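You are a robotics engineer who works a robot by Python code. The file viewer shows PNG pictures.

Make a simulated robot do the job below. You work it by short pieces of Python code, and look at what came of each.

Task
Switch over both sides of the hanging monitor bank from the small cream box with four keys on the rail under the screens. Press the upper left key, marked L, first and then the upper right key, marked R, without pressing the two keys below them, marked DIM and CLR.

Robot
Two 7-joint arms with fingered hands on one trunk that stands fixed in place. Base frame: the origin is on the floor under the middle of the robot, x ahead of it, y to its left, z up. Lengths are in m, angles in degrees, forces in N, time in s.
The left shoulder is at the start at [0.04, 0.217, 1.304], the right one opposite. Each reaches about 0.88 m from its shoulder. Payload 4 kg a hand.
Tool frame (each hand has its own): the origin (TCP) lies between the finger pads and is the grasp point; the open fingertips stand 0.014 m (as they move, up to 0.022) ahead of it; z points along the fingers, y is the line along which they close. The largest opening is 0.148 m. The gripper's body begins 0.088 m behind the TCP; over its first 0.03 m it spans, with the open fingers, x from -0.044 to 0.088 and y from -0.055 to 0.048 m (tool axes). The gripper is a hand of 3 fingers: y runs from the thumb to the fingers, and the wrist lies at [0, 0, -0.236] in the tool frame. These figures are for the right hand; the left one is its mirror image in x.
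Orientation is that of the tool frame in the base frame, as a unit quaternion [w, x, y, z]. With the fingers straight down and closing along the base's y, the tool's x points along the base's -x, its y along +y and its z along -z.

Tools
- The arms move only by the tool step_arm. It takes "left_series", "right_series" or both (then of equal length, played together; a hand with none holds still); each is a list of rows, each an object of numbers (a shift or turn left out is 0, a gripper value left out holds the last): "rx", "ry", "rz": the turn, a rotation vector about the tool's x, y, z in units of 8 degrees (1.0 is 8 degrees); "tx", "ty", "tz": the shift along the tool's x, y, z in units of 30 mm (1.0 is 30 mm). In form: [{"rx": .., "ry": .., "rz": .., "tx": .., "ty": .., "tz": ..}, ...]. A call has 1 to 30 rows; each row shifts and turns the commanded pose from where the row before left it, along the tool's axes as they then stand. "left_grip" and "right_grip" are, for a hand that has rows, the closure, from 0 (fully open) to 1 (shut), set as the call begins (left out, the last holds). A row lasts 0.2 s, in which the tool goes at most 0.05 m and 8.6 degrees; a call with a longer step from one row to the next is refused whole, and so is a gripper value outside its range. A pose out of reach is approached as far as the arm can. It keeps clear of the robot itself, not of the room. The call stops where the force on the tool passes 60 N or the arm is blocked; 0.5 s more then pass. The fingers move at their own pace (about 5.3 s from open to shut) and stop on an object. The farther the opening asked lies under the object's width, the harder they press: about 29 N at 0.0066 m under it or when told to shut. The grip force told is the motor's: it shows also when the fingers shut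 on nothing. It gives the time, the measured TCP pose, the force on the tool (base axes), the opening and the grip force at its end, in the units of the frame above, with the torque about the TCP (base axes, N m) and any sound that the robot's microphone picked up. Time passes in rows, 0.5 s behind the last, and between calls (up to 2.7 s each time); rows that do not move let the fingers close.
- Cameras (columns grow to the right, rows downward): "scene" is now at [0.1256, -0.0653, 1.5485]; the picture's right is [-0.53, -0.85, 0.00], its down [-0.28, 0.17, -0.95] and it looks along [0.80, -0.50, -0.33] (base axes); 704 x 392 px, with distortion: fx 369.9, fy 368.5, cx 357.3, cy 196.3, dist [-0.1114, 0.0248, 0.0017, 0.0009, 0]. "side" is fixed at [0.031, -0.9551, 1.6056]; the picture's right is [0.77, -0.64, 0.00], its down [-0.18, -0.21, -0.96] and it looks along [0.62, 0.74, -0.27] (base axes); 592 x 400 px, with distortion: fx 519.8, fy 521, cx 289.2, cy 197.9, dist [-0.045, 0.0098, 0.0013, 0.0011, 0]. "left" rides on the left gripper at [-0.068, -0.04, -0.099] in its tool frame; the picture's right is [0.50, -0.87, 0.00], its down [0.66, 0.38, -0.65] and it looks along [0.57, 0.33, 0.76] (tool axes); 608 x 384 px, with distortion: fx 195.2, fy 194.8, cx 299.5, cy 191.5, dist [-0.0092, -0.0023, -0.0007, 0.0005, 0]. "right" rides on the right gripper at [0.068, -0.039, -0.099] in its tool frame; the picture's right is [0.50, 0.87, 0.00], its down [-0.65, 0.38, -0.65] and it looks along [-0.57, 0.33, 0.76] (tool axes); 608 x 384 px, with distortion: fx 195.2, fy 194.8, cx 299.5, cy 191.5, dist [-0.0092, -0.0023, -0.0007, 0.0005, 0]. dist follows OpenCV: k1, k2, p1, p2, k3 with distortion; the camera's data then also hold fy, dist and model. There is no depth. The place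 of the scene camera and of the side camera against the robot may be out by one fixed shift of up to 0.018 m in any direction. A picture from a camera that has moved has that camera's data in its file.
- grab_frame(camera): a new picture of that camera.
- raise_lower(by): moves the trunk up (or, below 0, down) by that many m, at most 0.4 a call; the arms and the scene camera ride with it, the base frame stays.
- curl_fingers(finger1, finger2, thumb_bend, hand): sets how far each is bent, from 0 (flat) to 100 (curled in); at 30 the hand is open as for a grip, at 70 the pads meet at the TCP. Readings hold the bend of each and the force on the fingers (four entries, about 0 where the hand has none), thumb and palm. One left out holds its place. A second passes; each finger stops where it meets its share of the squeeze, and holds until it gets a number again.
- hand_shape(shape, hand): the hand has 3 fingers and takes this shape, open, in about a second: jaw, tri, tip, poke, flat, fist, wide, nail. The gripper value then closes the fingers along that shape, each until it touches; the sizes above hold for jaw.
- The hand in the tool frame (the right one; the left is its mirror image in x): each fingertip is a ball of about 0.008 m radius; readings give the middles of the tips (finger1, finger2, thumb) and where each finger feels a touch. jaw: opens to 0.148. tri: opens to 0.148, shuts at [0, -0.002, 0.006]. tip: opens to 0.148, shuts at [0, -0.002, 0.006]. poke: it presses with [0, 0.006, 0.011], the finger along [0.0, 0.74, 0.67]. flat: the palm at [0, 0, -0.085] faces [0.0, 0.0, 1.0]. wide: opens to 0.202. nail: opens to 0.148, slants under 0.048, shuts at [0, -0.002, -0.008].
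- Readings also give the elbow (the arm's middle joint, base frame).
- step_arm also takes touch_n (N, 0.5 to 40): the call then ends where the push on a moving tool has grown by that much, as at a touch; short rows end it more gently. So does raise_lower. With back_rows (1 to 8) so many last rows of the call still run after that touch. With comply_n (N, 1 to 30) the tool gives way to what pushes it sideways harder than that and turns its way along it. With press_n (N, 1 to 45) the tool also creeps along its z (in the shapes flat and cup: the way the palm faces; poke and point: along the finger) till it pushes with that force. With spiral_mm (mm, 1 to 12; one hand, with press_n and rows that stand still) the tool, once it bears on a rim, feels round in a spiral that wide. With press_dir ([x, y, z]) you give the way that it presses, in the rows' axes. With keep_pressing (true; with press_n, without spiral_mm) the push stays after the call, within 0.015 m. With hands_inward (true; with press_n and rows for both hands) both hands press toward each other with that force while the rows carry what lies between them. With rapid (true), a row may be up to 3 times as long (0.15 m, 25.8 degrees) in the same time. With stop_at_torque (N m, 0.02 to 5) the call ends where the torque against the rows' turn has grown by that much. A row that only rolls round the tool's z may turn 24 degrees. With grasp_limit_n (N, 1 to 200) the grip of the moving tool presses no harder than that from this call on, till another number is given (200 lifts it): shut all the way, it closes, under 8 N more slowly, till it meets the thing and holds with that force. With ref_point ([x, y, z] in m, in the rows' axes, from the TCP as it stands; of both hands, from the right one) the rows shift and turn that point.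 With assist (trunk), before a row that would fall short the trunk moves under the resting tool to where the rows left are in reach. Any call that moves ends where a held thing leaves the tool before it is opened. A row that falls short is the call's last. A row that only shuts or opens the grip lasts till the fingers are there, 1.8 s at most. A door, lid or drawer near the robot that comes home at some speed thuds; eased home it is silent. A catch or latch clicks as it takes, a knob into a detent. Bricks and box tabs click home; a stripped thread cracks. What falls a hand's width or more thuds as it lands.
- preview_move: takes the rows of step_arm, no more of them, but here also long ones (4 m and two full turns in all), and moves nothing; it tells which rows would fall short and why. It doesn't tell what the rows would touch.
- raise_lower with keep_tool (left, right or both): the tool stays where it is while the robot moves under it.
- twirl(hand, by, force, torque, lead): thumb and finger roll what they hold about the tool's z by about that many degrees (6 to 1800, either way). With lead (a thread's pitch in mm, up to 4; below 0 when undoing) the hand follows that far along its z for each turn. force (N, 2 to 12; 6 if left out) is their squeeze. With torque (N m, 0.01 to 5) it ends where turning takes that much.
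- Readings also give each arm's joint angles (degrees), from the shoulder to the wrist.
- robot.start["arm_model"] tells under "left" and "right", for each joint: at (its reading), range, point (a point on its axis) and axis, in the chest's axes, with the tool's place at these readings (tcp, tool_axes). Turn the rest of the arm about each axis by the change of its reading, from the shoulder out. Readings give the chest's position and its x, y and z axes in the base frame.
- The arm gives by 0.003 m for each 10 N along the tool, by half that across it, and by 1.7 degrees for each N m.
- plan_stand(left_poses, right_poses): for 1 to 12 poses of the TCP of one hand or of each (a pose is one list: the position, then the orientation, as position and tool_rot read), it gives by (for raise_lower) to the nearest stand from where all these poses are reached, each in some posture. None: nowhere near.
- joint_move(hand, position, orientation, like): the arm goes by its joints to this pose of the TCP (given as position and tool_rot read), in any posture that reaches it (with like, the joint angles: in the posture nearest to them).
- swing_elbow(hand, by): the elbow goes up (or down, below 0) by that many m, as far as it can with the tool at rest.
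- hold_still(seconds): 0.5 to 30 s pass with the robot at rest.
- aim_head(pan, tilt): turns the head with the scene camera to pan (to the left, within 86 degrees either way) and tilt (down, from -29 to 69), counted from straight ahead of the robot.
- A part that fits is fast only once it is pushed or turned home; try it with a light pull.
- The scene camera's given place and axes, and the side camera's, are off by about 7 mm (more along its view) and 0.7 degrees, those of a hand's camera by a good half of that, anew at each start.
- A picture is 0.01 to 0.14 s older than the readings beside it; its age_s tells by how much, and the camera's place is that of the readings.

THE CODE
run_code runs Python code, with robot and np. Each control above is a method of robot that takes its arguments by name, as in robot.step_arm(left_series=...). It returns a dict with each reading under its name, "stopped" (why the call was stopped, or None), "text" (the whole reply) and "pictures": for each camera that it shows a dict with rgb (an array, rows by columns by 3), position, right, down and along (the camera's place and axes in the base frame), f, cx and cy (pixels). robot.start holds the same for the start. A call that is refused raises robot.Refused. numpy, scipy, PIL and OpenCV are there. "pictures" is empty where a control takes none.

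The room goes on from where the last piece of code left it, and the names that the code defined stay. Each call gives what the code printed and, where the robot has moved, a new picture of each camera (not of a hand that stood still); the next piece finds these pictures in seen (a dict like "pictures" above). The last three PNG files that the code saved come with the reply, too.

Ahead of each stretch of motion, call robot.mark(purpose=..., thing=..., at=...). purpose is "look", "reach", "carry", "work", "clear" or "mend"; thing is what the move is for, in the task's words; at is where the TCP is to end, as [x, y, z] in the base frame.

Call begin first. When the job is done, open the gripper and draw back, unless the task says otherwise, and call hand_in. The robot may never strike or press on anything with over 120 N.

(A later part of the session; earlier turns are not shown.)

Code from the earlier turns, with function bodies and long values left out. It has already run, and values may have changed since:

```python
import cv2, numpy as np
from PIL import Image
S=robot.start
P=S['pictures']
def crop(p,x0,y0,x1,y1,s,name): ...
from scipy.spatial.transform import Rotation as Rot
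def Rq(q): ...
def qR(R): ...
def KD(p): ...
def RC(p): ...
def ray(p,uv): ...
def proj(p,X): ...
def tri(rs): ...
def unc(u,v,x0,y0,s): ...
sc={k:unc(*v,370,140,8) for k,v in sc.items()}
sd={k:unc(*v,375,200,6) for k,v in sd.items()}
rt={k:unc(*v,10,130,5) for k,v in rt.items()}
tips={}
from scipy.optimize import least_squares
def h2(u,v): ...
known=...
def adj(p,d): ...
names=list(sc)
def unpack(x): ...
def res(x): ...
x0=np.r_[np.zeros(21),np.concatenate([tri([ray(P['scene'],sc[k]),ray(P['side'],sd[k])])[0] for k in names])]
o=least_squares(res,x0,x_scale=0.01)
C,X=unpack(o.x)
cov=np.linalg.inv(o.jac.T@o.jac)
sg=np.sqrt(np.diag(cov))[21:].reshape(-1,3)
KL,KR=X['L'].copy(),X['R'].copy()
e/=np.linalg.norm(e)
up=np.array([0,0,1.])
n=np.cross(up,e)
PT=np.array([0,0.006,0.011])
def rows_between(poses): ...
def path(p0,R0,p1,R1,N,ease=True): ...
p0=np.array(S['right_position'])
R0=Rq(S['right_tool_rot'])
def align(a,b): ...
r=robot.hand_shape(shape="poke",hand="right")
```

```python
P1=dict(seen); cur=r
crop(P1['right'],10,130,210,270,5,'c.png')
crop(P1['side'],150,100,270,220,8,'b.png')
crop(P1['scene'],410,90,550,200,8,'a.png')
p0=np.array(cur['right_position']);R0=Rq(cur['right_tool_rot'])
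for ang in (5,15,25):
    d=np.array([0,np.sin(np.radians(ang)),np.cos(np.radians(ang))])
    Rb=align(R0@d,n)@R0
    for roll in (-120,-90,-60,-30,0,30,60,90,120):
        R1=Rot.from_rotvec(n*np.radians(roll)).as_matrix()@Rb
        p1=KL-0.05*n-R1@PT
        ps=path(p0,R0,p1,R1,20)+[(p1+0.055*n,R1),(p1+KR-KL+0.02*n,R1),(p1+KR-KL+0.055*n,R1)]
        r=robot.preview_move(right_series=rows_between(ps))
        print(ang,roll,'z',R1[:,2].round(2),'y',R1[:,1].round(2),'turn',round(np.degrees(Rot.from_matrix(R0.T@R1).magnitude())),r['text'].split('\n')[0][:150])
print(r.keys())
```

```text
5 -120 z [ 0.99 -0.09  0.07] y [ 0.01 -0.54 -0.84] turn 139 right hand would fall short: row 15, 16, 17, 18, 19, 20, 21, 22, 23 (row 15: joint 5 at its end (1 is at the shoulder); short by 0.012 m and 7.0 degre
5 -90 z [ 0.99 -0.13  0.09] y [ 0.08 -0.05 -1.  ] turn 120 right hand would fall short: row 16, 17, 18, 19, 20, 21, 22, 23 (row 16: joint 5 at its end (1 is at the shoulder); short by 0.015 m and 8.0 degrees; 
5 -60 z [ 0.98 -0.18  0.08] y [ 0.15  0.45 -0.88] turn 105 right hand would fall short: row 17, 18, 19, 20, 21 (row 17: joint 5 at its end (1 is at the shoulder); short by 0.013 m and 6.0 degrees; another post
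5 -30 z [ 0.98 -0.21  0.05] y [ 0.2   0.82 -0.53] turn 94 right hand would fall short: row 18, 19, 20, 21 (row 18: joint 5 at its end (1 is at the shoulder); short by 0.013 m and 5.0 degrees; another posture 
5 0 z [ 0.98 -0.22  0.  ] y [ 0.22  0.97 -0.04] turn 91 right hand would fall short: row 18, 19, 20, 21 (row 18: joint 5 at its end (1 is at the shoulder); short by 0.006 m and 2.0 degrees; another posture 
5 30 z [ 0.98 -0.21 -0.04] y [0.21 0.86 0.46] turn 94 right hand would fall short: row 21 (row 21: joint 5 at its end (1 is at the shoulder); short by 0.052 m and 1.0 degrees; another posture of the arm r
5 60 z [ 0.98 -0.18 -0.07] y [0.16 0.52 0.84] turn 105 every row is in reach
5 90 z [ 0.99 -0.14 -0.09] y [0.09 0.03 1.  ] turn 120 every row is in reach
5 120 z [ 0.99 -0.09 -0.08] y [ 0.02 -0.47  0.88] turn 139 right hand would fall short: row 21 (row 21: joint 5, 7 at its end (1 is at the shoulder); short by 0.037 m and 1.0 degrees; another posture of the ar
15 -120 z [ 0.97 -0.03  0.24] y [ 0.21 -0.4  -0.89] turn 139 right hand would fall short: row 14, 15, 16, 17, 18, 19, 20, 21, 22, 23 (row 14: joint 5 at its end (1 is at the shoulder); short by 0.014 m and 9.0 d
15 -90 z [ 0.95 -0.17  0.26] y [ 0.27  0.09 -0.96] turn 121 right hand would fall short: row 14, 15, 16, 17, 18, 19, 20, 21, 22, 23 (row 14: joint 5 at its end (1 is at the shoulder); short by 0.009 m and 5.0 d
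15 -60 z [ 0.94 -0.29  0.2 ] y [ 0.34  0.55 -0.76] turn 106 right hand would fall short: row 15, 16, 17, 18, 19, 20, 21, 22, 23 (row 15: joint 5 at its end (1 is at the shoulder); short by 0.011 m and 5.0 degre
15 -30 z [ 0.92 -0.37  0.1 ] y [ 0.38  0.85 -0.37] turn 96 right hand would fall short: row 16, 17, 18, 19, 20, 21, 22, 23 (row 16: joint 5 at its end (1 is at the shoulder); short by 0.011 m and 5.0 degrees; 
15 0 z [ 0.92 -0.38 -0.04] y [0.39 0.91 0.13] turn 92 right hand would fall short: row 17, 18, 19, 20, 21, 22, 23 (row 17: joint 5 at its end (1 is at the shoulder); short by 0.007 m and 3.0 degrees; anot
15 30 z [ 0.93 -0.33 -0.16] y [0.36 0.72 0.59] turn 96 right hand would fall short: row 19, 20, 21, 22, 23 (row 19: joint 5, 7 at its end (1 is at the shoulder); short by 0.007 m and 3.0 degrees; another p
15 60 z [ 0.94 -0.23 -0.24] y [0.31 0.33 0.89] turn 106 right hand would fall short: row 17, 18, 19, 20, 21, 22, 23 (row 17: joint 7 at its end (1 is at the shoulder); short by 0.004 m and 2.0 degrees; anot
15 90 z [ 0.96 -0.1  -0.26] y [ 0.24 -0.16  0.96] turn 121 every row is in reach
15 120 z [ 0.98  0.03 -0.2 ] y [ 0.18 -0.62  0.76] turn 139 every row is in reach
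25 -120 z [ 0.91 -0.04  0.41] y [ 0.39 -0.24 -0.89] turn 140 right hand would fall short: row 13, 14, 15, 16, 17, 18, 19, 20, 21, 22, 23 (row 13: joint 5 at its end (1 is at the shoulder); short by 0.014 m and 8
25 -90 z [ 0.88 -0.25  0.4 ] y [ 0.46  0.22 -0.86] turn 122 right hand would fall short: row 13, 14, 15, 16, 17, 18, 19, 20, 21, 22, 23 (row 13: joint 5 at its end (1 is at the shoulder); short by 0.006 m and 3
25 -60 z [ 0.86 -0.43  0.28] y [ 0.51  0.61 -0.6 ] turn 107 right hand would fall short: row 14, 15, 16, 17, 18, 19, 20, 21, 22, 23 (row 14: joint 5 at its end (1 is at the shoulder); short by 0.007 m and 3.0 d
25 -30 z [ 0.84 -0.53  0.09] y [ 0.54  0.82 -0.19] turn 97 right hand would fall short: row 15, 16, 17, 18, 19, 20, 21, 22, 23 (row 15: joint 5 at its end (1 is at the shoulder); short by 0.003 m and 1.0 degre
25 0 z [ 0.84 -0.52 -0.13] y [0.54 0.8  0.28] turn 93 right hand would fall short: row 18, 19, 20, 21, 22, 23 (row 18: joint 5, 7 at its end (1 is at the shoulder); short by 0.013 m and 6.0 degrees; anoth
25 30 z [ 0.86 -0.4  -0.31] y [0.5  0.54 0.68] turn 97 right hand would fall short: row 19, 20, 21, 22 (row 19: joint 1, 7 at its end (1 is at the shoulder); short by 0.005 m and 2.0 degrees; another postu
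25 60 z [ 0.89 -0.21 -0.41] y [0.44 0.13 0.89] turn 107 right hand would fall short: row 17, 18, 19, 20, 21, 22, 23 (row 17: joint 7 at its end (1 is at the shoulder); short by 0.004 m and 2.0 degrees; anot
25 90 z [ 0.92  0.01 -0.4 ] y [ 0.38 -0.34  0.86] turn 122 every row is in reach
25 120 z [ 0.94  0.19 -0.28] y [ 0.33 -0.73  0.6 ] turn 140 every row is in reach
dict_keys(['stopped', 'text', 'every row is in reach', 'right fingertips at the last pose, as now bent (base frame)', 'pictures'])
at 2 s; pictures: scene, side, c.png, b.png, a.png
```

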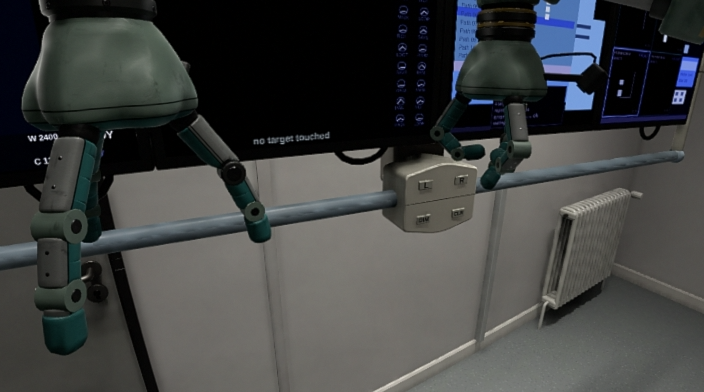

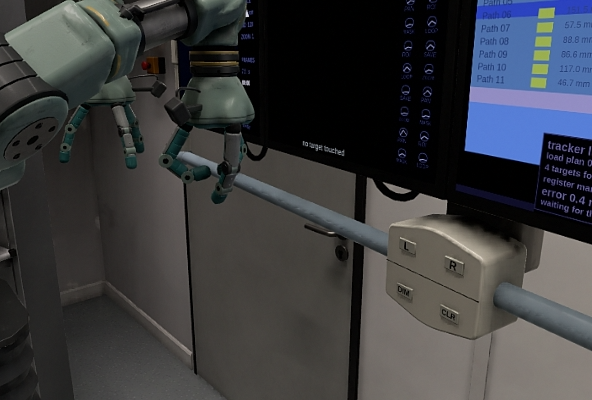

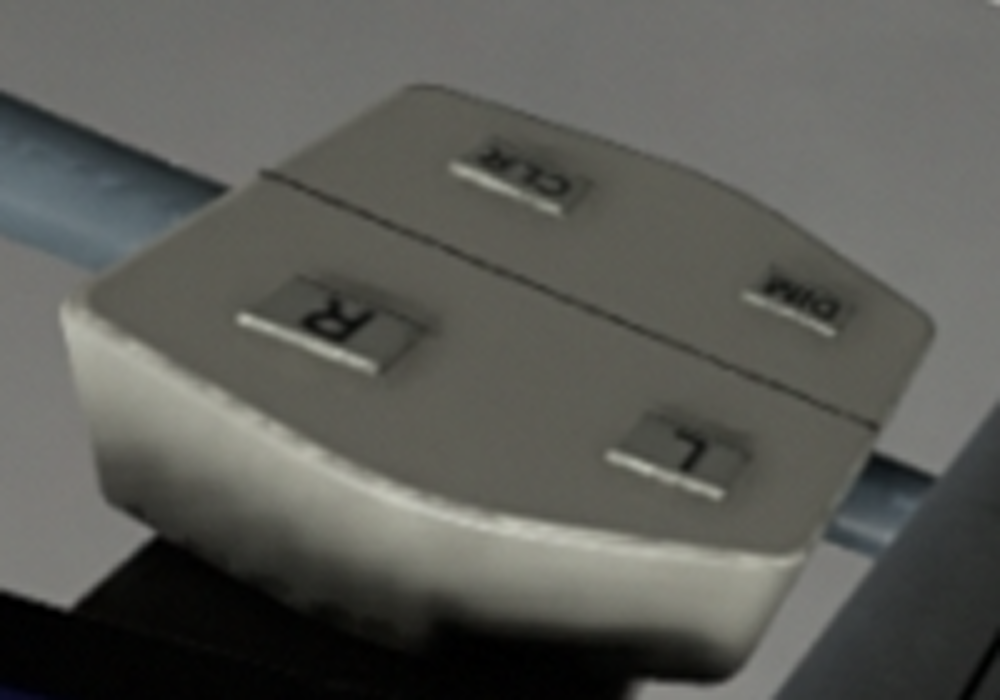

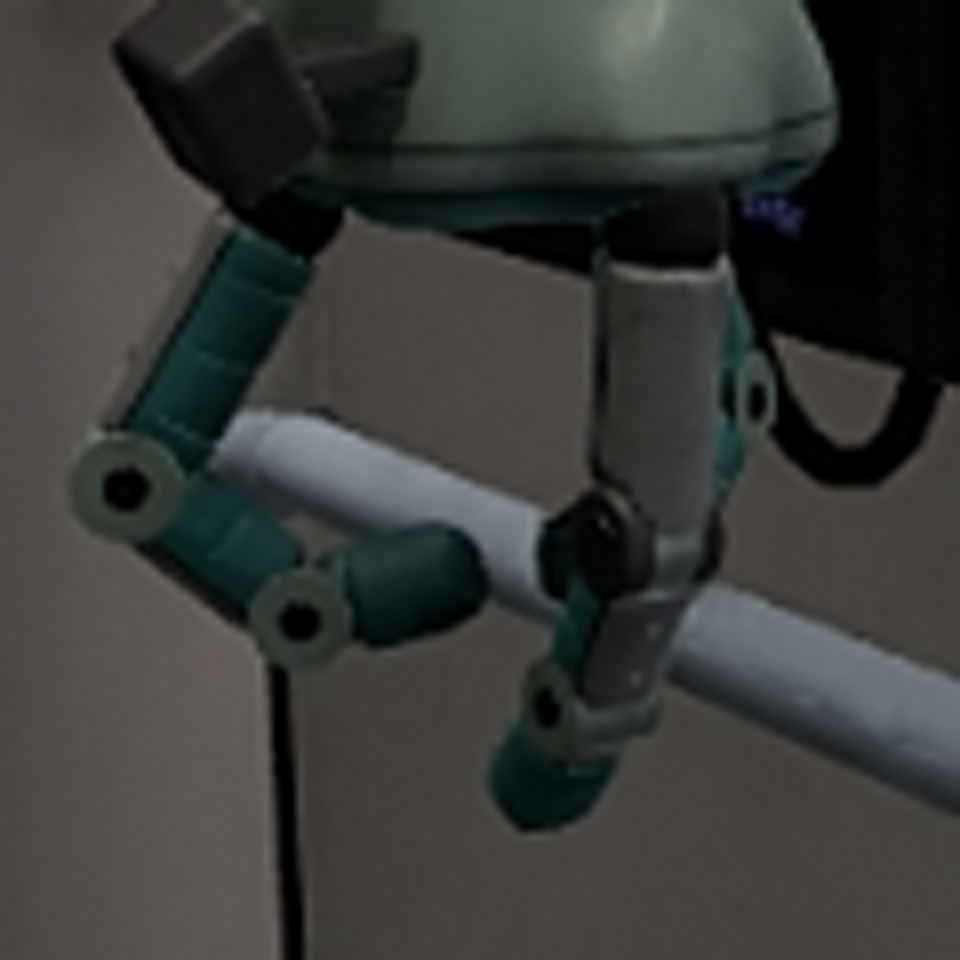

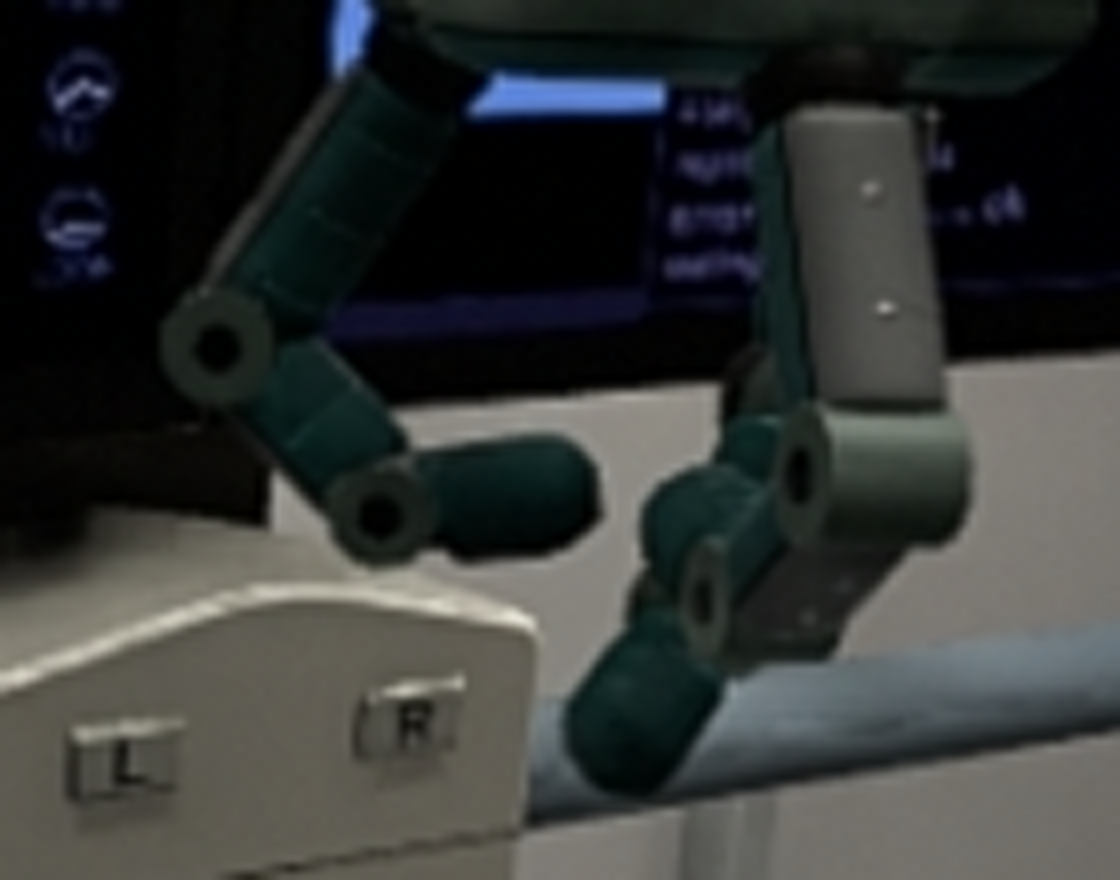

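```python
rt={'R':(333,322),'DIM':(801,299),'sl':(876,427),'sr':(263,173),'L':(682,449),'CLR':(525,171)}
rt={k:unc(*v,10,130,5) for k,v in rt.items()}
def tipsW(rd,h='right'): return np.array(rd[h+'_position'])+np.array(rd[h+'_fingertips'])@Rq(rd[h+'_tool_rot']).T
t1=tipsW(cur)
# general bundle: observations (cam, picture, key or world point, uv, sigma)
OBS=[(c,P[c],W,uv,1.5) for c,W,uv in known]
OBS+=[('scene',P1['scene'],t1[2],unc(630,738,410,90,8),1.2),('side',P1['side'],t1[2],unc(543,780,150,100,8),1.2),
      ('scene',P1['scene'],t1[1],unc(545,485,410,90,8),1.2),('side',P1['side'],t1[0],unc(438,570,150,100,8),1.2)]
for c,pp,D in(('scene',P['scene'],sc),('side',P['side'],sd),('right',P1['right'],rt)):
    OBS+=[(c,pp,k,uv,0.6) for k,uv in D.items()]
def cam(x,c,p):
    if c=='right':
        M=RC(p); return adj(p,np.r_[M@x[12:15],M@x[15:18]])
    i=0 if c=='scene' else 6
    return adj(p,x[i:i+6]+np.r_[x[18:21],0,0,0])
def res2(x):
    Xd=dict(zip(names,x[21:].reshape(-1,3)));r=[]
    for c,p,W,uv,s in OBS:
        W=Xd[W] if isinstance(W,str) else W
        r+=list((proj(cam(x,c,p),W)[0]-uv)/s)
    for i,s in((0,1),(6,1),(12,.55)):
        r+=list(x[i:i+3]/(0.006*s))+list(x[i+3:i+6]/np.radians(.5*s))
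    r+=list(x[18:21]/0.01)
    return np.array(r)
def solve():
    global o,X
    o=least_squares(res2,x0,x_scale=0.01);X=dict(zip(names,o.x[21:].reshape(-1,3)))
    sg=np.sqrt(np.diag(np.linalg.inv(o.jac.T@o.jac)))[21:].reshape(-1,3)
    print('cost',o.cost,'max',np.abs(o.fun).max())
    for k,s in zip(names,sg): print(k,X[k].round(4),s.round(4))
solve()
KL,KR=X['L'].copy(),X['R'].copy()
def Rpress(pitch,roll=0):
    a=np.radians(pitch); z=np.cos(a)*n-np.sin(a)*up; y=np.sin(a)*n+np.cos(a)*up
    return Rot.from_rotvec(n*np.radians(roll)).as_matrix()@np.array([np.cross(y,z),y,z]).T
TC=np.array([0,0.0016,0.0053])
def tcp_for(K,gap,R): return K-(gap+0.008)*n-R@TC
for pitch in (12,16,20):
  for roll in (-15,0,10,20,30):
    R1=Rpress(pitch,roll)
    ps=path(p0,R0,tcp_for(KL,0.04,R1),R1,18)+[(tcp_for(K,g,R1),R1) for K,g in((KL,.02),(KL,-.008),(KL,.025),((KL+KR)/2,.03),(KR,.025),(KR,-.008),(KR,.03),(KR,.07),(KR,.11),(KR,.13))]
    r=robot.preview_move(right_series=rows_between(ps))
    print(pitch,roll,'turn',round(np.degrees(Rot.from_matrix(R0.T@R1).magnitude())),r['text'].split('\n')[0][:170])
```

```text
cost 10.894227665232682 max 1.377584618094943
L [ 0.6185 -0.5368  1.3259] [0.0025 0.0017 0.0017]
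R [ 0.607  -0.6222  1.3262] [0.0026 0.0021 0.0018]
DIM [ 0.619  -0.5368  1.2536] [0.0026 0.0018 0.0021]
CLR [ 0.6068 -0.6219  1.2535] [0.0027 0.0022 0.0022]
sl [ 0.6278 -0.4946  1.2896] [0.0025 0.0016 0.0019]
sr [ 0.6047 -0.6642  1.2896] [0.0027 0.0024 0.002 ]
12 -15 turn 110 right hand would fall short: row 15, 16, 17, 18, 20 (row 15: joint 7 at its end (1 is at the shoulder); short by 0.006 m and 3.0 degrees; another posture of the arm reach
12 0 turn 118 every row is in reach
12 10 turn 124 every row is in reach
12 20 turn 130 every row is in reach
12 30 turn 136 every row is in reach
16 -15 turn 109 right hand would fall short: row 15, 16, 17, 18, 20 (row 15: joint 7 at its end (1 is at the shoulder); short by 0.004 m and 2.0 degrees; another posture of the arm reach
16 0 turn 116 right hand would fall short: row 15, 16, 17, 18, 20 (row 15: joint 7 at its end (1 is at the shoulder); short by 0.01 m and 5.0 degrees; another posture of the arm reache
16 10 turn 122 right hand would fall short: row 15, 16, 17, 18 (row 15: joint 7 at its end (1 is at the shoulder); short by 0.014 m and 7.0 degrees; another posture of the arm reaches t
16 20 turn 128 right hand would fall short: row 15, 16, 17, 18 (row 15: joint 7 at its end (1 is at the shoulder); short by 0.015 m and 8.0 degrees; another posture of the arm reaches t
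16 30 turn 134 every row is in reach
20 -15 turn 107 right hand would fall short: row 16, 17, 18, 20 (row 16: joint 7 at its end (1 is at the shoulder); short by 0.013 m and 6.0 degrees; another posture of the arm reaches t
20 0 turn 114 right hand would fall short: row 15, 16, 17, 18 (row 15: joint 7 at its end (1 is at the shoulder); short by 0.007 m and 3.0 degrees; another posture of the arm reaches t
20 10 turn 120 right hand would fall short: row 15, 16, 17, 18 (row 15: joint 7 at its end (1 is at the shoulder); short by 0.011 m and 6.0 degrees; another posture of the arm reaches t
20 20 turn 125 right hand would fall short: row 15, 16, 17, 18 (row 15: joint 7 at its end (1 is at the shoulder); short by 0.014 m and 7.0 degrees; another posture of the arm reaches t
20 30 turn 131 every row is in reach
at 2 s; pictures: scene, side
```

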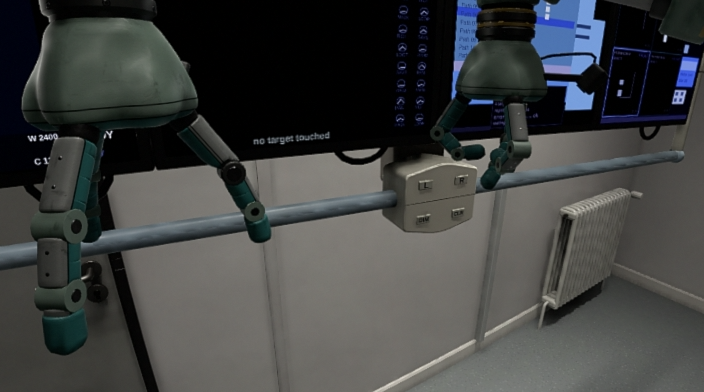

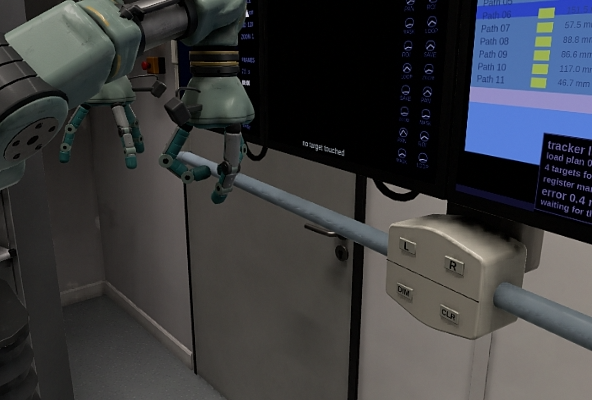

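```python
AM=S['arm_model']['right']
CH=np.array(cur['chest position']);CA=np.array(cur['chest axes']).T
lo,hi=np.array(AM['range']).T
AX=np.array(AM['axis']);AX/=np.linalg.norm(AX,axis=1)[:,None];PP=np.array(AM['point'])
def rod(a,t):
    K=np.array([[0,-a[2],a[1]],[a[2],0,-a[0]],[-a[1],a[0],0]]);return np.eye(3)+np.sin(t)*K+(1-np.cos(t))*K@K
def fk(q):
    R=CA.copy();t=CH.copy();pts=[];axs=[]
    for i in range(7):
        pts.append(R@PP[i]+t);axs.append(R@AX[i])
        Ri=rod(AX[i],np.radians(q[i]-AM['at'][i]))
        t=t+R@(PP[i]-Ri@PP[i]);R=R@Ri
    return R@np.array(AM['tcp'])+t,R@np.array(AM['tool_axes']).T,np.array(pts),np.array(axs)
q0=np.array(cur['right_joint angles'])
print(fk(q0)[0],p0,fk(q0)[2][3])
def ik(q,p,R,it=60):
    q=q.copy()
    for _ in range(it):
        pp,RR,pts,axs=fk(q)
        er=np.r_[p-pp,0.3*Rot.from_matrix(R@RR.T).as_rotvec()]
        if np.linalg.norm(er)<1e-4: return q,True
        J=np.vstack([np.cross(axs,pp-pts).T,0.3*axs.T])
        dq=J.T@np.linalg.solve(J@J.T+1e-4*np.eye(6),er)
        dq*=min(1,0.3/np.abs(dq).max())
        q+=np.degrees(dq)
    return q,False
np.set_printoptions(suppress=True,linewidth=160)
for pitch,roll in ((12,10),(16,30),(16,-60)):
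    R1=Rpress(pitch,roll);q=q0
    print(pitch,roll)
    for i,(p,R) in enumerate(path(p0,R0,tcp_for(KL,0.04,R1),R1,20)):
        q,ok=ik(q,p,R)
        if i%2==0: print(i,ok,q.round(0),fk(q)[2][3].round(2))
    rng=np.random.default_rng(0);sol=[]
    for k in range(250):
        q,ok=ik(rng.uniform(lo,hi),tcp_for(KL,0.0,R1),R1)
        q=(q+180)%360-180
        if ok and (q>lo).all() and (q<hi).all(): sol.append(q)
    sol.sort(key=lambda q:(q[5]>0,fk(q)[2][3][2]))
    for q in sol[::3]: print('  sol',q.round(0),fk(q)[2][3].round(2),np.minimum(q-lo,hi-q).min().round())
```

```text
56.] [ 0.12 -0.46  1.56]
2 True [-14. 131.  35.  80. -96. 132.  64.] [ 0.12 -0.48  1.54]
4 True [-16. 124.  39.  79. -93. 126.  78.] [ 0.12 -0.51  1.51]
6 True [-18. 117.  44.  79. -91. 117.  93.] [ 0.12 -0.53  1.47]
8 True [-19. 111.  48.  82. -89. 107. 109.] [ 0.11 -0.55  1.44]
10 True [-21. 104.  51.  85. -88.  95. 125.] [ 0.1  -0.56  1.4 ]
12 True [-23.  99.  52.  90. -88.  83. 141.] [ 0.09 -0.57  1.37]
14 True [-24.  94.  53.  95. -90.  69. 159.] [ 0.08 -0.58  1.34]
16 True [-27.  91.  51. 100. -97.  55. 181.] [ 0.07 -0.58  1.32]
18 True [ -30.   90.   48.  104. -112.   42.  210.] [ 0.07 -0.58  1.31]
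20 True [ -32.   91.   46.  106. -127.   37.  233.] [ 0.07 -0.58  1.31]
  sol [  51.   35.   28.   98.   75. -107.   48.] [ 0.28 -0.44  1.14] 46.0
  sol [  54.   30.   32.   98.   74. -112.   45.] [ 0.3  -0.41  1.14] 46.0
  sol [ 43.  50.  14.  98.  78. -87.  53.] [ 0.22 -0.5   1.15] 46.0
  sol [ 42.  52.  12.  98.  78. -84.  54.] [ 0.21 -0.51  1.16] 46.0
  sol [  66.   17.   47.   98.   66. -129.   35.] [ 0.36 -0.34  1.18] 35.0
  sol [ 40.  63.   1.  98.  78. -68.  58.] [ 0.17 -0.54  1.2 ] 46.0
  sol [  76.    9.   59.   98.   56. -135.   24.] [ 0.39 -0.3   1.23] 29.0
  sol [ 42.  72. -12.  98.  78. -56.  61.] [ 0.14 -0.56  1.24] 46.0
  sol [ 48.  77. -23.  98.  77. -50.  63.] [ 0.13 -0.57  1.26] 46.0
  sol [ 54.  80. -32.  98.  76. -46.  64.] [ 0.12 -0.57  1.28] 46.0
  sol [ 73.  83. -56.  98.  75. -40.  66.] [ 0.11 -0.58  1.3 ] 46.0
  sol [ 99.  84. -85.  98.  74. -36.  68.] [ 0.11 -0.58  1.32] 46.0
  sol [ 123.   83. -112.   98.   72.  -32.   71.] [ 0.1  -0.58  1.33] 35.0
  sol [-49.  97.  59.  98.  72. -31.  72.] [ 0.1  -0.58  1.34] 17.0
  sol [-48.  97.  57.  98.  72. -30.  72.] [ 0.1  -0.58  1.34] 18.0
  sol [ 136.   82. -127.   98.   71.  -29.   72.] [ 0.1  -0.58  1.34] 20.0
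  sol [-31. 100.  37.  98.  69. -26.  75.] [ 0.1  -0.57  1.36] 35.0
  sol [ 101.    2.   88.   98.   18. -125.  -18.] [ 0.4  -0.26  1.38] 25.0
  sol [ 108.    2.   95.   98.    9. -119.  -28.] [ 0.39 -0.26  1.41] 25.0
  sol [ 111.    2.   98.   98.    4. -116.  -33.] [ 0.38 -0.26  1.43] 25.0
  sol [-14. 114.   2.  98.  20.  -9. 130.] [ 0.1  -0.55  1.44] 33.0
  sol [ 115.    3.  103.   98.   -2. -111.  -40.] [ 0.37 -0.27  1.45] 26.0
  sol [-14. 117.  -1.  98.  -2.  -9. 154.] [ 0.11 -0.54  1.45] 18.0
  sol [ 118.    4.  106.   98.   -6. -108.  -45.] [ 0.36 -0.27  1.46] 27.0
  sol [126.   7. 116.  98. -18. -97. -58.] [ 0.34 -0.29  1.5 ] 30.0
  sol [ -17.  131.  -14.   98.  -55.  -23. -134.] [ 0.13 -0.5   1.52] 16.0
  sol [138.  14. 129.  98. -33. -79. -76.] [ 0.29 -0.33  1.55] 18.0
  sol [ 152.   29.  147.   98.  -49.  -53. -100.] [ 0.21 -0.41  1.57] 0.0
  sol [ 61.  22.  41.  98. 164. 124. 134.] [ 0.34 -0.37  1.16] 0.0
  sol [  42.   54.   10.   98. -148.   81. -172.] [ 0.2  -0.52  1.17] 0.0
  sol [ 67.  15.  49.  98. 150. 130. 119.] [ 0.37 -0.34  1.19] 14.0
  sol [  40.   64.   -0.   98. -139.   67. -159.] [ 0.16 -0.55  1.2 ] 13.0
  sol [ 73.  11.  56.  98. 140. 134. 108.] [ 0.38 -0.31  1.21] 24.0
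  sol [  41.   70.   -7.   98. -134.   60. -153.] [ 0.15 -0.56  1.22] 19.0
  sol [  41.   70.   -8.   98. -134.   60. -152.] [ 0.15 -0.56  1.22] 20.0
  sol [ 77.   9.  60.  98. 134. 135. 101.] [ 0.39 -0.3   1.24] 29.0
  sol [ 79.   8.  62.  98. 131. 136.  98.] [ 0.39 -0.29  1.25] 28.0
  sol [  55.   80.  -33.   98. -127.   45. -139.] [ 0.12 -0.57  1.28] 33.0
  sol [  66.   82.  -48.   98. -126.   42. -136.] [ 0.11 -0.58  1.29] 36.0
  sol [  70.   82.  -52.   98. -126.   41. -135.] [ 0.11 -0.58  1.3 ] 37.0
  sol [  74.   83.  -57.   98. -126.   40. -134.] [ 0.11 -0.58  1.3 ] 38.0
  sol [  84.   83.  -69.   98. -125.   38. -132.] [ 0.11 -0.58  1.31] 39.0
  sol [  90.   84.  -75.   98. -125.   37. -131.] [ 0.11 -0.58  1.31] 39.0
  sol [ 103.   84.  -90.   98. -124.   35. -129.] [ 0.11 -0.58  1.32] 40.0
  sol [ -60.   97.   72.   98. -124.   32. -126.] [ 0.1  -0.58  1.33] 6.0
  sol [ -56.   97.   66.   98. -124.   32. -125.] [ 0.1  -0.58  1.33] 10.0
  sol [ 131.   83. -121.   98. -124.   31. -124.] [ 0.1  -0.58  1.34] 26.0
  sol [ 144.   81. -137.   98. -124.   27. -120.] [ 0.1  -0.57  1.35] 10.0
  sol [ -22.  103.   23.   98. -126.   21. -110.] [ 0.1  -0.57  1.38] 38.0
  sol [ -21.  103.   22.   98. -127.   20. -109.] [ 0.1  -0.57  1.38] 37.0
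  sol [ -19.  104.   19.   98. -128.   19. -106.] [ 0.1  -0.57  1.39] 36.0
  sol [ -14.  112.    5.   98. -150.   11.  -73.] [ 0.1  -0.56  1.43] 14.0
  sol [-14. 121.  -5.  98. 141.  11.   4.] [ 0.11 -0.53  1.48] 23.0
  sol [134.  12. 125.  98. 102.  85.  60.] [ 0.3  -0.31  1.54] 22.0
  sol [136.  13. 128.  98. 102.  81.  59.] [ 0.29 -0.32  1.54] 19.0
16 -60
0 True [-12. 135.  32.  82. -97. 135.  56.] [ 0.12 -0.46  1.56]
2 True [-12. 131.  35.  84. -98. 129.  65.] [ 0.12 -0.48  1.54]
4 True [ -12.  125.   40.   90. -100.  120.   77.] [ 0.11 -0.51  1.52]
6 True [ -12.  119.   43.   95. -104.  112.   89.] [ 0.1  -0.53  1.49]
8 True [ -12.  113.   45.  101. -109.  103.  100.] [ 0.09 -0.54  1.46]
10 True [ -13.  107.   46.  107. -116.   95.  112.] [ 0.09 -0.56  1.43]
12 True [ -15.  103.   46.  112. -125.   87.  123.] [ 0.09 -0.57  1.4 ]
14 True [ -19.   99.   46.  116. -136.   79.  136.] [ 0.08 -0.57  1.37]
16 True [ -24.   97.   44.  119. -150.   72.  152.] [ 0.09 -0.58  1.35]
18 True [ -31.   97.   42.  119. -167.   67.  172.] [ 0.09 -0.58  1.35]
20 True [ -37.   99.   42.  119. -180.   66.  185.] [ 0.1  -0.57  1.35]
  sol [ 45.  31.  18. 110.  42. -95. -30.] [ 0.28 -0.41  1.1 ] 34.0
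  sol [  54.   14.   34.  110.   37. -101.  -51.] [ 0.34 -0.32  1.12] 34.0
  sol [  56.   11.   37.  110.   36. -101.  -55.] [ 0.35 -0.3   1.12] 34.0
  sol [ 41.  44.   7. 110.  44. -89. -15.] [ 0.23 -0.47  1.13] 34.0
  sol [ 41.  46.   5. 110.  44. -88. -13.] [ 0.23 -0.48  1.13] 34.0
  sol [ 41.  54.  -2. 110.  44. -84.  -5.] [ 0.2  -0.51  1.16] 34.0
  sol [ 41.  57.  -6. 110.  44. -82.  -1.] [ 0.19 -0.52  1.17] 34.0
  sol [  67.   -1.   52.  110.   28. -101.  -76.] [ 0.38 -0.23  1.18] 22.0
  sol [ 42.  61. -11. 110.  44. -79.   3.] [ 0.18 -0.53  1.19] 34.0
  sol [ 44.  64. -15. 110.  43. -77.   7.] [ 0.18 -0.54  1.2 ] 34.0
  sol [ 45.  66. -18. 110.  43. -76.   9.] [ 0.17 -0.55  1.21] 34.0
  sol [ 50.  70. -28. 110.  42. -74.  14.] [ 0.16 -0.56  1.24] 34.0
  sol [ 79.  -8.  66. 110.  21. -99. -95.] [ 0.4  -0.19  1.25] 15.0
  sol [ 58.  74. -40. 110.  41. -71.  19.] [ 0.15 -0.56  1.26] 34.0
  sol [ 71.  77. -57. 110.  40. -69.  24.] [ 0.15 -0.57  1.28] 34.0
  sol [ 72.  77. -58. 110.  40. -68.  25.] [ 0.15 -0.57  1.29] 34.0
  sol [ 92.  79. -82. 110.  38. -66.  30.] [ 0.14 -0.57  1.31] 34.0
  sol [  94.  -12.   85.  110.   13.  -93. -117.] [ 0.4  -0.17  1.33] 11.0
  sol [ 129.   76. -126.  110.   35.  -62.   41.] [ 0.13 -0.57  1.36] 21.0
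  sol [-46. 104.  47. 110.  34. -61.  43.] [ 0.13 -0.56  1.37] 20.0
  sol [-39. 107.  38. 110.  33. -60.  47.] [ 0.13 -0.56  1.38] 27.0
  sol [-31. 110.  26. 110.  30. -58.  54.] [ 0.13 -0.55  1.41] 34.0
  sol [ 109.  -11.  102.  110.    6.  -86. -138.] [ 0.39 -0.18  1.42] 12.0
  sol [ 112.  -10.  105.  110.    5.  -84. -142.] [ 0.38 -0.18  1.43] 13.0
  sol [ 115.   -9.  109.  110.    3.  -83. -147.] [ 0.37 -0.18  1.45] 14.0
  sol [-23. 123.   6. 110.  22. -54.  75.] [ 0.15 -0.52  1.48] 24.0
  sol [ 124.   -5.  120.  110.    0.  -77. -162.] [ 0.35 -0.21  1.5 ] 10.0
  sol [-24. 141. -11. 110.  10. -53. 106.] [ 0.18 -0.45  1.55] 6.0
  sol [ 49.  22.  26. 110. 160.  98.  80.] [ 0.31 -0.36  1.1 ] 4.0
  sol [ 53.  15.  32. 110. 156. 100.  69.] [ 0.33 -0.33  1.11] 8.0
  sol [ 56.  10.  38. 110. 153. 101.  61.] [ 0.35 -0.3   1.13] 11.0
  sol [ 60.   5.  43. 110. 150. 102.  53.] [ 0.36 -0.27  1.14] 14.0
  sol [ 69.  -2.  54. 110. 145. 101.  39.] [ 0.39 -0.23  1.19] 19.0
  sol [ 88. -11.  78. 110. 138.  96.  14.] [ 0.4  -0.18  1.3 ] 12.0
  sol [100. -12.  91. 110. 136.  91.   2.] [ 0.4  -0.17  1.36] 11.0
  sol [123.  -6. 119. 110. 137.  78. -24.] [ 0.35 -0.2   1.49] 17.0
  sol [-26. 147. -16. 110. 158.  54. -92.] [ 0.2  -0.42  1.56] 0.0
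at 2 s; pictures: none, as the robot has not moved
```

```python
from scipy.optimize import minimize
def best(p,R,qi,w=0.0):
    def f(q):
        pp,RR,_,_=fk(q)
        mid=(lo+hi)/2;half=(hi-lo)/2
        m=np.minimum(q-lo,hi-q)
        return np.r_[(p-pp)*3000,900*Rot.from_matrix(R@RR.T).as_rotvec(),3*np.exp(-m/15),w*(q-q0)]
    s=least_squares(f,qi); return s.x
print('same branch')
for pitch in (8,16,22):
    for roll in (-90,-70,-50,-30,0):
        R1=Rpress(pitch,roll);q=q0
        for p,R in path(p0,R0,tcp_for(KL,0.04,R1),R1,20): q,ok=ik(q,p,R)
        qa=best(tcp_for(KL,0.03,R1),R1,q);qb=best(tcp_for(KL,-0.005,R1),R1,qa);qc=best(tcp_for(KR,-0.005,R1),R1,qb)
        print(pitch,roll,qb.round(),[np.minimum(q-lo,hi-q).min().round() for q in(qa,qb,qc)])
print('other branch')
for pitch in (15,):
    for roll in (-90,-60,-30,0):
        R1=Rpress(pitch,roll)
        qa=best(tcp_for(KL,0.06,R1),R1,np.array([-31,110,26,110,30,-58,54.]),0.005)
        print(pitch,roll,qa.round(),np.minimum(qa-lo,hi-qa).min().round())
        for s in np.linspace(0,1,11):
            pp,RR,pts,_=fk(q0+(qa-q0)*s); print('   ',round(s,1),pp.round(3),'gap',round((KL-pp)@n,3),'z',RR[:,2].round(2),'y',RR[:,1].round(2))
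```

```text
same branch
8 -90 [ -74.   99.   77.  109. -189.   50.  165.] [np.float64(-25.0), np.float64(-25.0), np.float64(-17.0)]
8 -70 [ -71.   99.   75.  108. -182.   49.  180.] [np.float64(-18.0), np.float64(-18.0), np.float64(-7.0)]
8 -50 [ -78.   98.   84.  107. -174.   48.  192.] [np.float64(-20.0), np.float64(-20.0), np.float64(-14.0)]
8 -30 [ -88.   98.   98.  106. -165.   46.  203.] [np.float64(-33.0), np.float64(-31.0), np.float64(-22.0)]
8 0 [-100.   98.  115.  102. -147.   42.  216.] [np.float64(-46.0), np.float64(-44.0), np.float64(-31.0)]
16 -90 [ -74.  103.   75.  111. -194.   66.  162.] [np.float64(-31.0), np.float64(-30.0), np.float64(-24.0)]
16 -70 [ -67.  103.   71.  110. -184.   65.  176.] [np.float64(-20.0), np.float64(-20.0), np.float64(-10.0)]
16 -50 [ -71.  102.   80.  108. -172.   62.  185.] [np.float64(-12.0), np.float64(-13.0), np.float64(-8.0)]
16 -30 [ -79.  101.   92.  106. -160.   58.  194.] [np.float64(-23.0), np.float64(-22.0), np.float64(-13.0)]
16 0 [ -91.   99.  108.  101. -141.   51.  207.] [np.float64(-37.0), np.float64(-35.0), np.float64(-19.0)]
22 -90 [ -43.  114.   33.  111. -197.   77.  177.] [np.float64(-35.0), np.float64(-33.0), np.float64(-28.0)]
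22 -70 [ -57.  107.   59.  110. -185.   74.  177.] [np.float64(-22.0), np.float64(-21.0), np.float64(-13.0)]
22 -50 [ -68.  105.   78.  108. -171.   72.  181.] [np.float64(-8.0), np.float64(-9.0), np.float64(-4.0)]
22 -30 [ -74.  103.   90.  104. -157.   67.  189.] [np.float64(-17.0), np.float64(-17.0), np.float64(-8.0)]
22 0 [ -83.  101.  103.   98. -136.   58.  200.] [np.float64(-30.0), np.float64(-28.0), np.float64(-12.0)]
other branch
15 -90 [-14. 104.   7. 124.  19. -70.  35.] 20.0
    0.0 [ 0.373 -0.409  1.425] gap 0.26 z [ 0.  0. -1.] y [0. 1. 0.]
    0.1 [ 0.411 -0.406  1.394] gap 0.223 z [ 0.14  0.07 -0.99] y [-0.26  0.97  0.03]
    0.2 [ 0.45  -0.386  1.372] gap 0.187 z [ 0.29  0.2  -0.93] y [-0.46  0.89  0.05]
    0.3 [ 0.487 -0.359  1.363] gap 0.155 z [ 0.44  0.35 -0.82] y [-0.58  0.81  0.03]
    0.4 [ 0.519 -0.336  1.368] gap 0.126 z [ 0.59  0.48 -0.65] y [-0.63  0.78  0.  ]
    0.5 [ 0.547 -0.327  1.382] gap 0.099 z [ 0.72  0.53 -0.44] y [-0.61  0.8  -0.03]
    0.6 [ 0.57  -0.339  1.397] gap 0.075 z [ 0.84  0.49 -0.23] y [-0.51  0.86 -0.03]
    0.7 [ 0.584 -0.372  1.403] gap 0.056 z [ 0.94  0.35 -0.06] y [-0.35  0.94 -0.01]
    0.8 [ 0.587 -0.421  1.393] gap 0.046 z [0.99 0.12 0.04] y [-0.12  0.99  0.03]
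    0.9 [ 0.575 -0.476  1.366] gap 0.051 z [ 0.99 -0.14  0.05] y [0.13 0.99 0.05]
    1.0 [ 0.546 -0.527  1.326] gap 0.074 z [ 0.92 -0.39  0.  ] y [0.39 0.92 0.  ]
15 -60 [ -6. 109.   1. 122.  28. -61.  57.] 22.0
    0.0 [ 0.373 -0.409  1.425] gap 0.26 z [ 0.  0. -1.] y [0. 1. 0.]
    0.1 [ 0.406 -0.402  1.399] gap 0.229 z [ 0.13  0.08 -0.99] y [-0.21  0.98  0.05]
    0.2 [ 0.44  -0.381  1.38 ] gap 0.198 z [ 0.28  0.22 -0.94] y [-0.37  0.92  0.11]
    0.3 [ 0.474 -0.354  1.375] gap 0.168 z [ 0.42  0.37 -0.83] y [-0.48  0.87  0.15]
    0.4 [ 0.504 -0.332  1.382] gap 0.141 z [ 0.56  0.5  -0.66] y [-0.52  0.83  0.19]
    0.5 [ 0.532 -0.324  1.398] gap 0.114 z [ 0.69  0.55 -0.46] y [-0.51  0.83  0.23]
    0.6 [ 0.557 -0.337  1.413] gap 0.088 z [ 0.82  0.51 -0.26] y [-0.44  0.85  0.29]
    0.7 [ 0.574 -0.371  1.418] gap 0.066 z [ 0.92  0.37 -0.11] y [-0.31  0.88  0.36]
    0.8 [ 0.581 -0.42   1.405] gap 0.053 z [ 0.99  0.15 -0.03] y [-0.12  0.89  0.44]
    0.9 [ 0.573 -0.476  1.373] gap 0.054 z [ 0.99 -0.11 -0.05] y [0.12 0.86 0.49]
    1.0 [ 0.546 -0.527  1.326] gap 0.074 z [ 0.93 -0.35 -0.13] y [0.37 0.79 0.48]
15 -30 [  1. 112.  -5. 119.  33. -46.  77.] 25.0
    0.0 [ 0.373 -0.409  1.425] gap 0.26 z [ 0.  0. -1.] y [0. 1. 0.]
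    0.1 [ 0.4   -0.401  1.402] gap 0.235 z [ 0.12  0.09 -0.99] y [-0.16  0.98  0.08]
    0.2 [ 0.428 -0.381  1.387] gap 0.209 z [ 0.25  0.23 -0.94] y [-0.28  0.95  0.16]
    0.3 [ 0.458 -0.357  1.382] gap 0.184 z [ 0.38  0.39 -0.84] y [-0.35  0.9   0.25]
    0.4 [ 0.486 -0.337  1.39 ] gap 0.158 z [ 0.52  0.51 -0.69] y [-0.38  0.86  0.35]
    0.5 [ 0.514 -0.33   1.405] gap 0.132 z [ 0.65  0.57 -0.5 ] y [-0.37  0.81  0.45]
    0.6 [ 0.539 -0.342  1.419] gap 0.105 z [ 0.78  0.54 -0.31] y [-0.31  0.77  0.55]
    0.7 [ 0.56  -0.375  1.424] gap 0.08 z [ 0.89  0.41 -0.17] y [-0.21  0.72  0.66]
    0.8 [ 0.571 -0.422  1.41 ] gap 0.063 z [ 0.97  0.21 -0.1 ] y [-0.06  0.65  0.76]
    0.9 [ 0.567 -0.476  1.377] gap 0.059 z [ 0.99 -0.03 -0.12] y [0.12 0.56 0.82]
    1.0 [ 0.546 -0.527  1.326] gap 0.074 z [ 0.94 -0.26 -0.22] y [0.32 0.44 0.84]
15 0 [  6. 113. -12. 115.  32. -29.  99.] 29.0
    0.0 [ 0.373 -0.409  1.425] gap 0.26 z [ 0.  0. -1.] y [0. 1. 0.]
    0.1 [ 0.394 -0.403  1.404] gap 0.241 z [ 0.1   0.1  -0.99] y [-0.09  0.99  0.09]
    0.2 [ 0.417 -0.387  1.389] gap 0.22 z [ 0.21  0.23 -0.95] y [-0.16  0.97  0.2 ]
    0.3 [ 0.442 -0.367  1.383] gap 0.197 z [ 0.33  0.38 -0.86] y [-0.19  0.92  0.33]
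    0.4 [ 0.469 -0.35   1.387] gap 0.174 z [ 0.46  0.5  -0.73] y [-0.19  0.86  0.47]
    0.5 [ 0.495 -0.344  1.398] gap 0.149 z [ 0.6   0.57 -0.56] y [-0.16  0.77  0.62]
    0.6 [ 0.52  -0.355  1.41 ] gap 0.122 z [ 0.73  0.56 -0.39] y [-0.1   0.65  0.75]
    0.7 [ 0.542 -0.383  1.415] gap 0.096 z [ 0.85  0.47 -0.25] y [-0.02  0.5   0.86]
    0.8 [ 0.557 -0.426  1.404] gap 0.076 z [ 0.94  0.3  -0.17] y [0.06 0.33 0.94]
    0.9 [ 0.559 -0.477  1.374] gap 0.067 z [ 0.98  0.09 -0.17] y [0.16 0.15 0.98]
    1.0 [ 0.546 -0.527  1.326] gap 0.074 z [ 0.96 -0.13 -0.26] y [ 0.26 -0.04  0.97]
at 2 s; pictures: none, as the robot has not moved
```

```python
R1=Rpress(15,-30)
pA=tcp_for(KL,0.045,R1)
qa=best(pA,R1,np.array([1,112,-5,119,33,-46,77.]),0.004)
print(qa.round(), 'min gap',min((KL-fk(q0+(qa-q0)*s)[0])@n for s in np.linspace(0,1,41)))
robot.mark(purpose="reach",thing="upper left key, marked L",at=[float(v) for v in pA])
cur=robot.joint_move(hand="right",position=[float(v) for v in pA],orientation=qR(R1),like=[float(v) for v in qa])
def show(r): print('stopped',r['stopped']);print('\n'.join(l for l in r['text'].split('\n') if not l.startswith('left_')))
show(cur);print(pA,qR(R1))
```

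```text
[ -5. 109.   3. 116.  37. -47.  72.] min gap 0.04449988575295179
stopped None
clock: 7.4
right_position: [0.5599, -0.5296, 1.3258]
right_tool_rot: [0.577, 0.474, 0.623, 0.231]
right_contact_force: [0.4, 0.6, -0.3]
right_torque: [0.0, 0.03, -0.01]
right_opening: 0.0
right_finger_force: 0.1
right_shape: poke
right_bend: [78.0, 78.0, 88.0]
right_finger forces: [0.1, 0.0, 0.0, 0.0, 0.1, 0.1]
right_fingertips: [[0.0153, 0.01, -0.032], [-0.0164, 0.0096, -0.0324], [-0.0003, -0.0007, 0.0058]]
right_joint angles: [-2.7, 107.8, 2.3, 117.3, 38.1, -48.6, 70.2]
right_elbow: [0.0745, -0.5673, 1.4139]
trunk travel left (down, up): [-0.473, 0.032]
chest position: [0.0039, -0.0036, 1.3019]
chest axes: [[1.0, 0.0, -0.0033], [0.0, 1.0, 0.0024], [0.0033, -0.0024, 1.0]]
head pan, tilt: [-31.8, 18.8]
[ 0.56053356 -0.52891362  1.32574553] [0.5780626606521176, 0.4738188897992301, 0.6225492700906745, 0.23188709825858803]
at 7 s; pictures: scene, right, side
```

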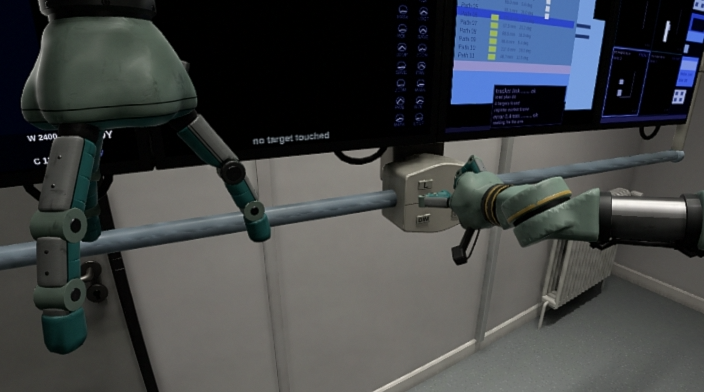

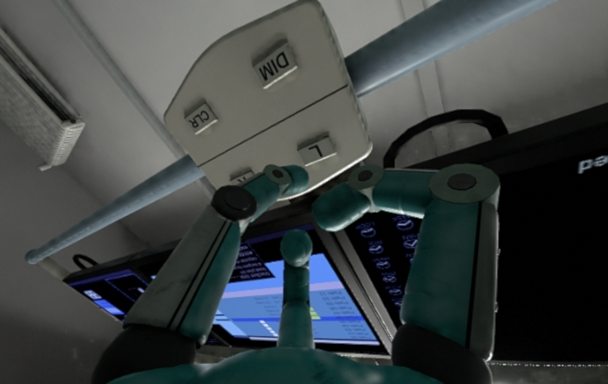

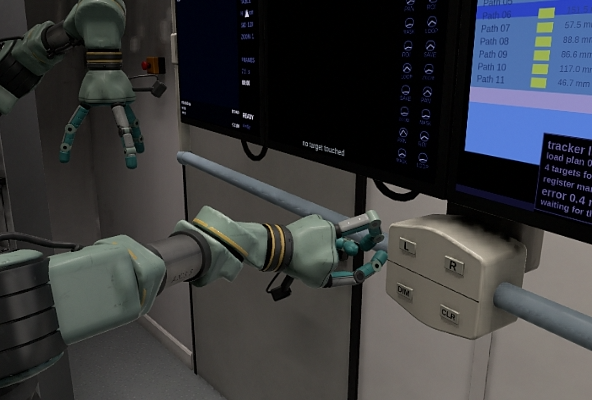

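```python
P2=dict(seen)
def over(pic,c,box,s,name,rd,extra=()):
    x0_,y0_,x1_,y1_=box
    im=cv2.resize(pic['rgb'][y0_:y1_,x0_:x1_],None,fx=s,fy=s,interpolation=cv2.INTER_CUBIC)
    im=np.clip((im/255.)**0.7*255,0,255).astype(np.uint8)
    cc=cam(o.x,c,pic)
    f=lambda uv:(int((uv[0]-x0_+.5)*s),int((uv[1]-y0_+.5)*s))
    for k in X: cv2.drawMarker(im,f(proj(cc,X[k])[0]),(255,0,0),cv2.MARKER_CROSS,10,1)
    T=tipsW(rd)[2]; rr=0.008*cc['f']/((T-cc['position'])@cc['along'])
    cv2.circle(im,f(proj(cc,T)[0]),int(rr*s),(255,255,0),1)
    Image.fromarray(im).save(name)
over(P2['right'],'right',(170,30,380,210),5,'c.png',cur)
over(P2['side'],'side',(330,195,490,335),6,'b.png',cur)
over(P2['scene'],'scene',(370,140,500,250),8,'a.png',cur)
```

```text
at 7 s; pictures: c.png, b.png, a.png
```

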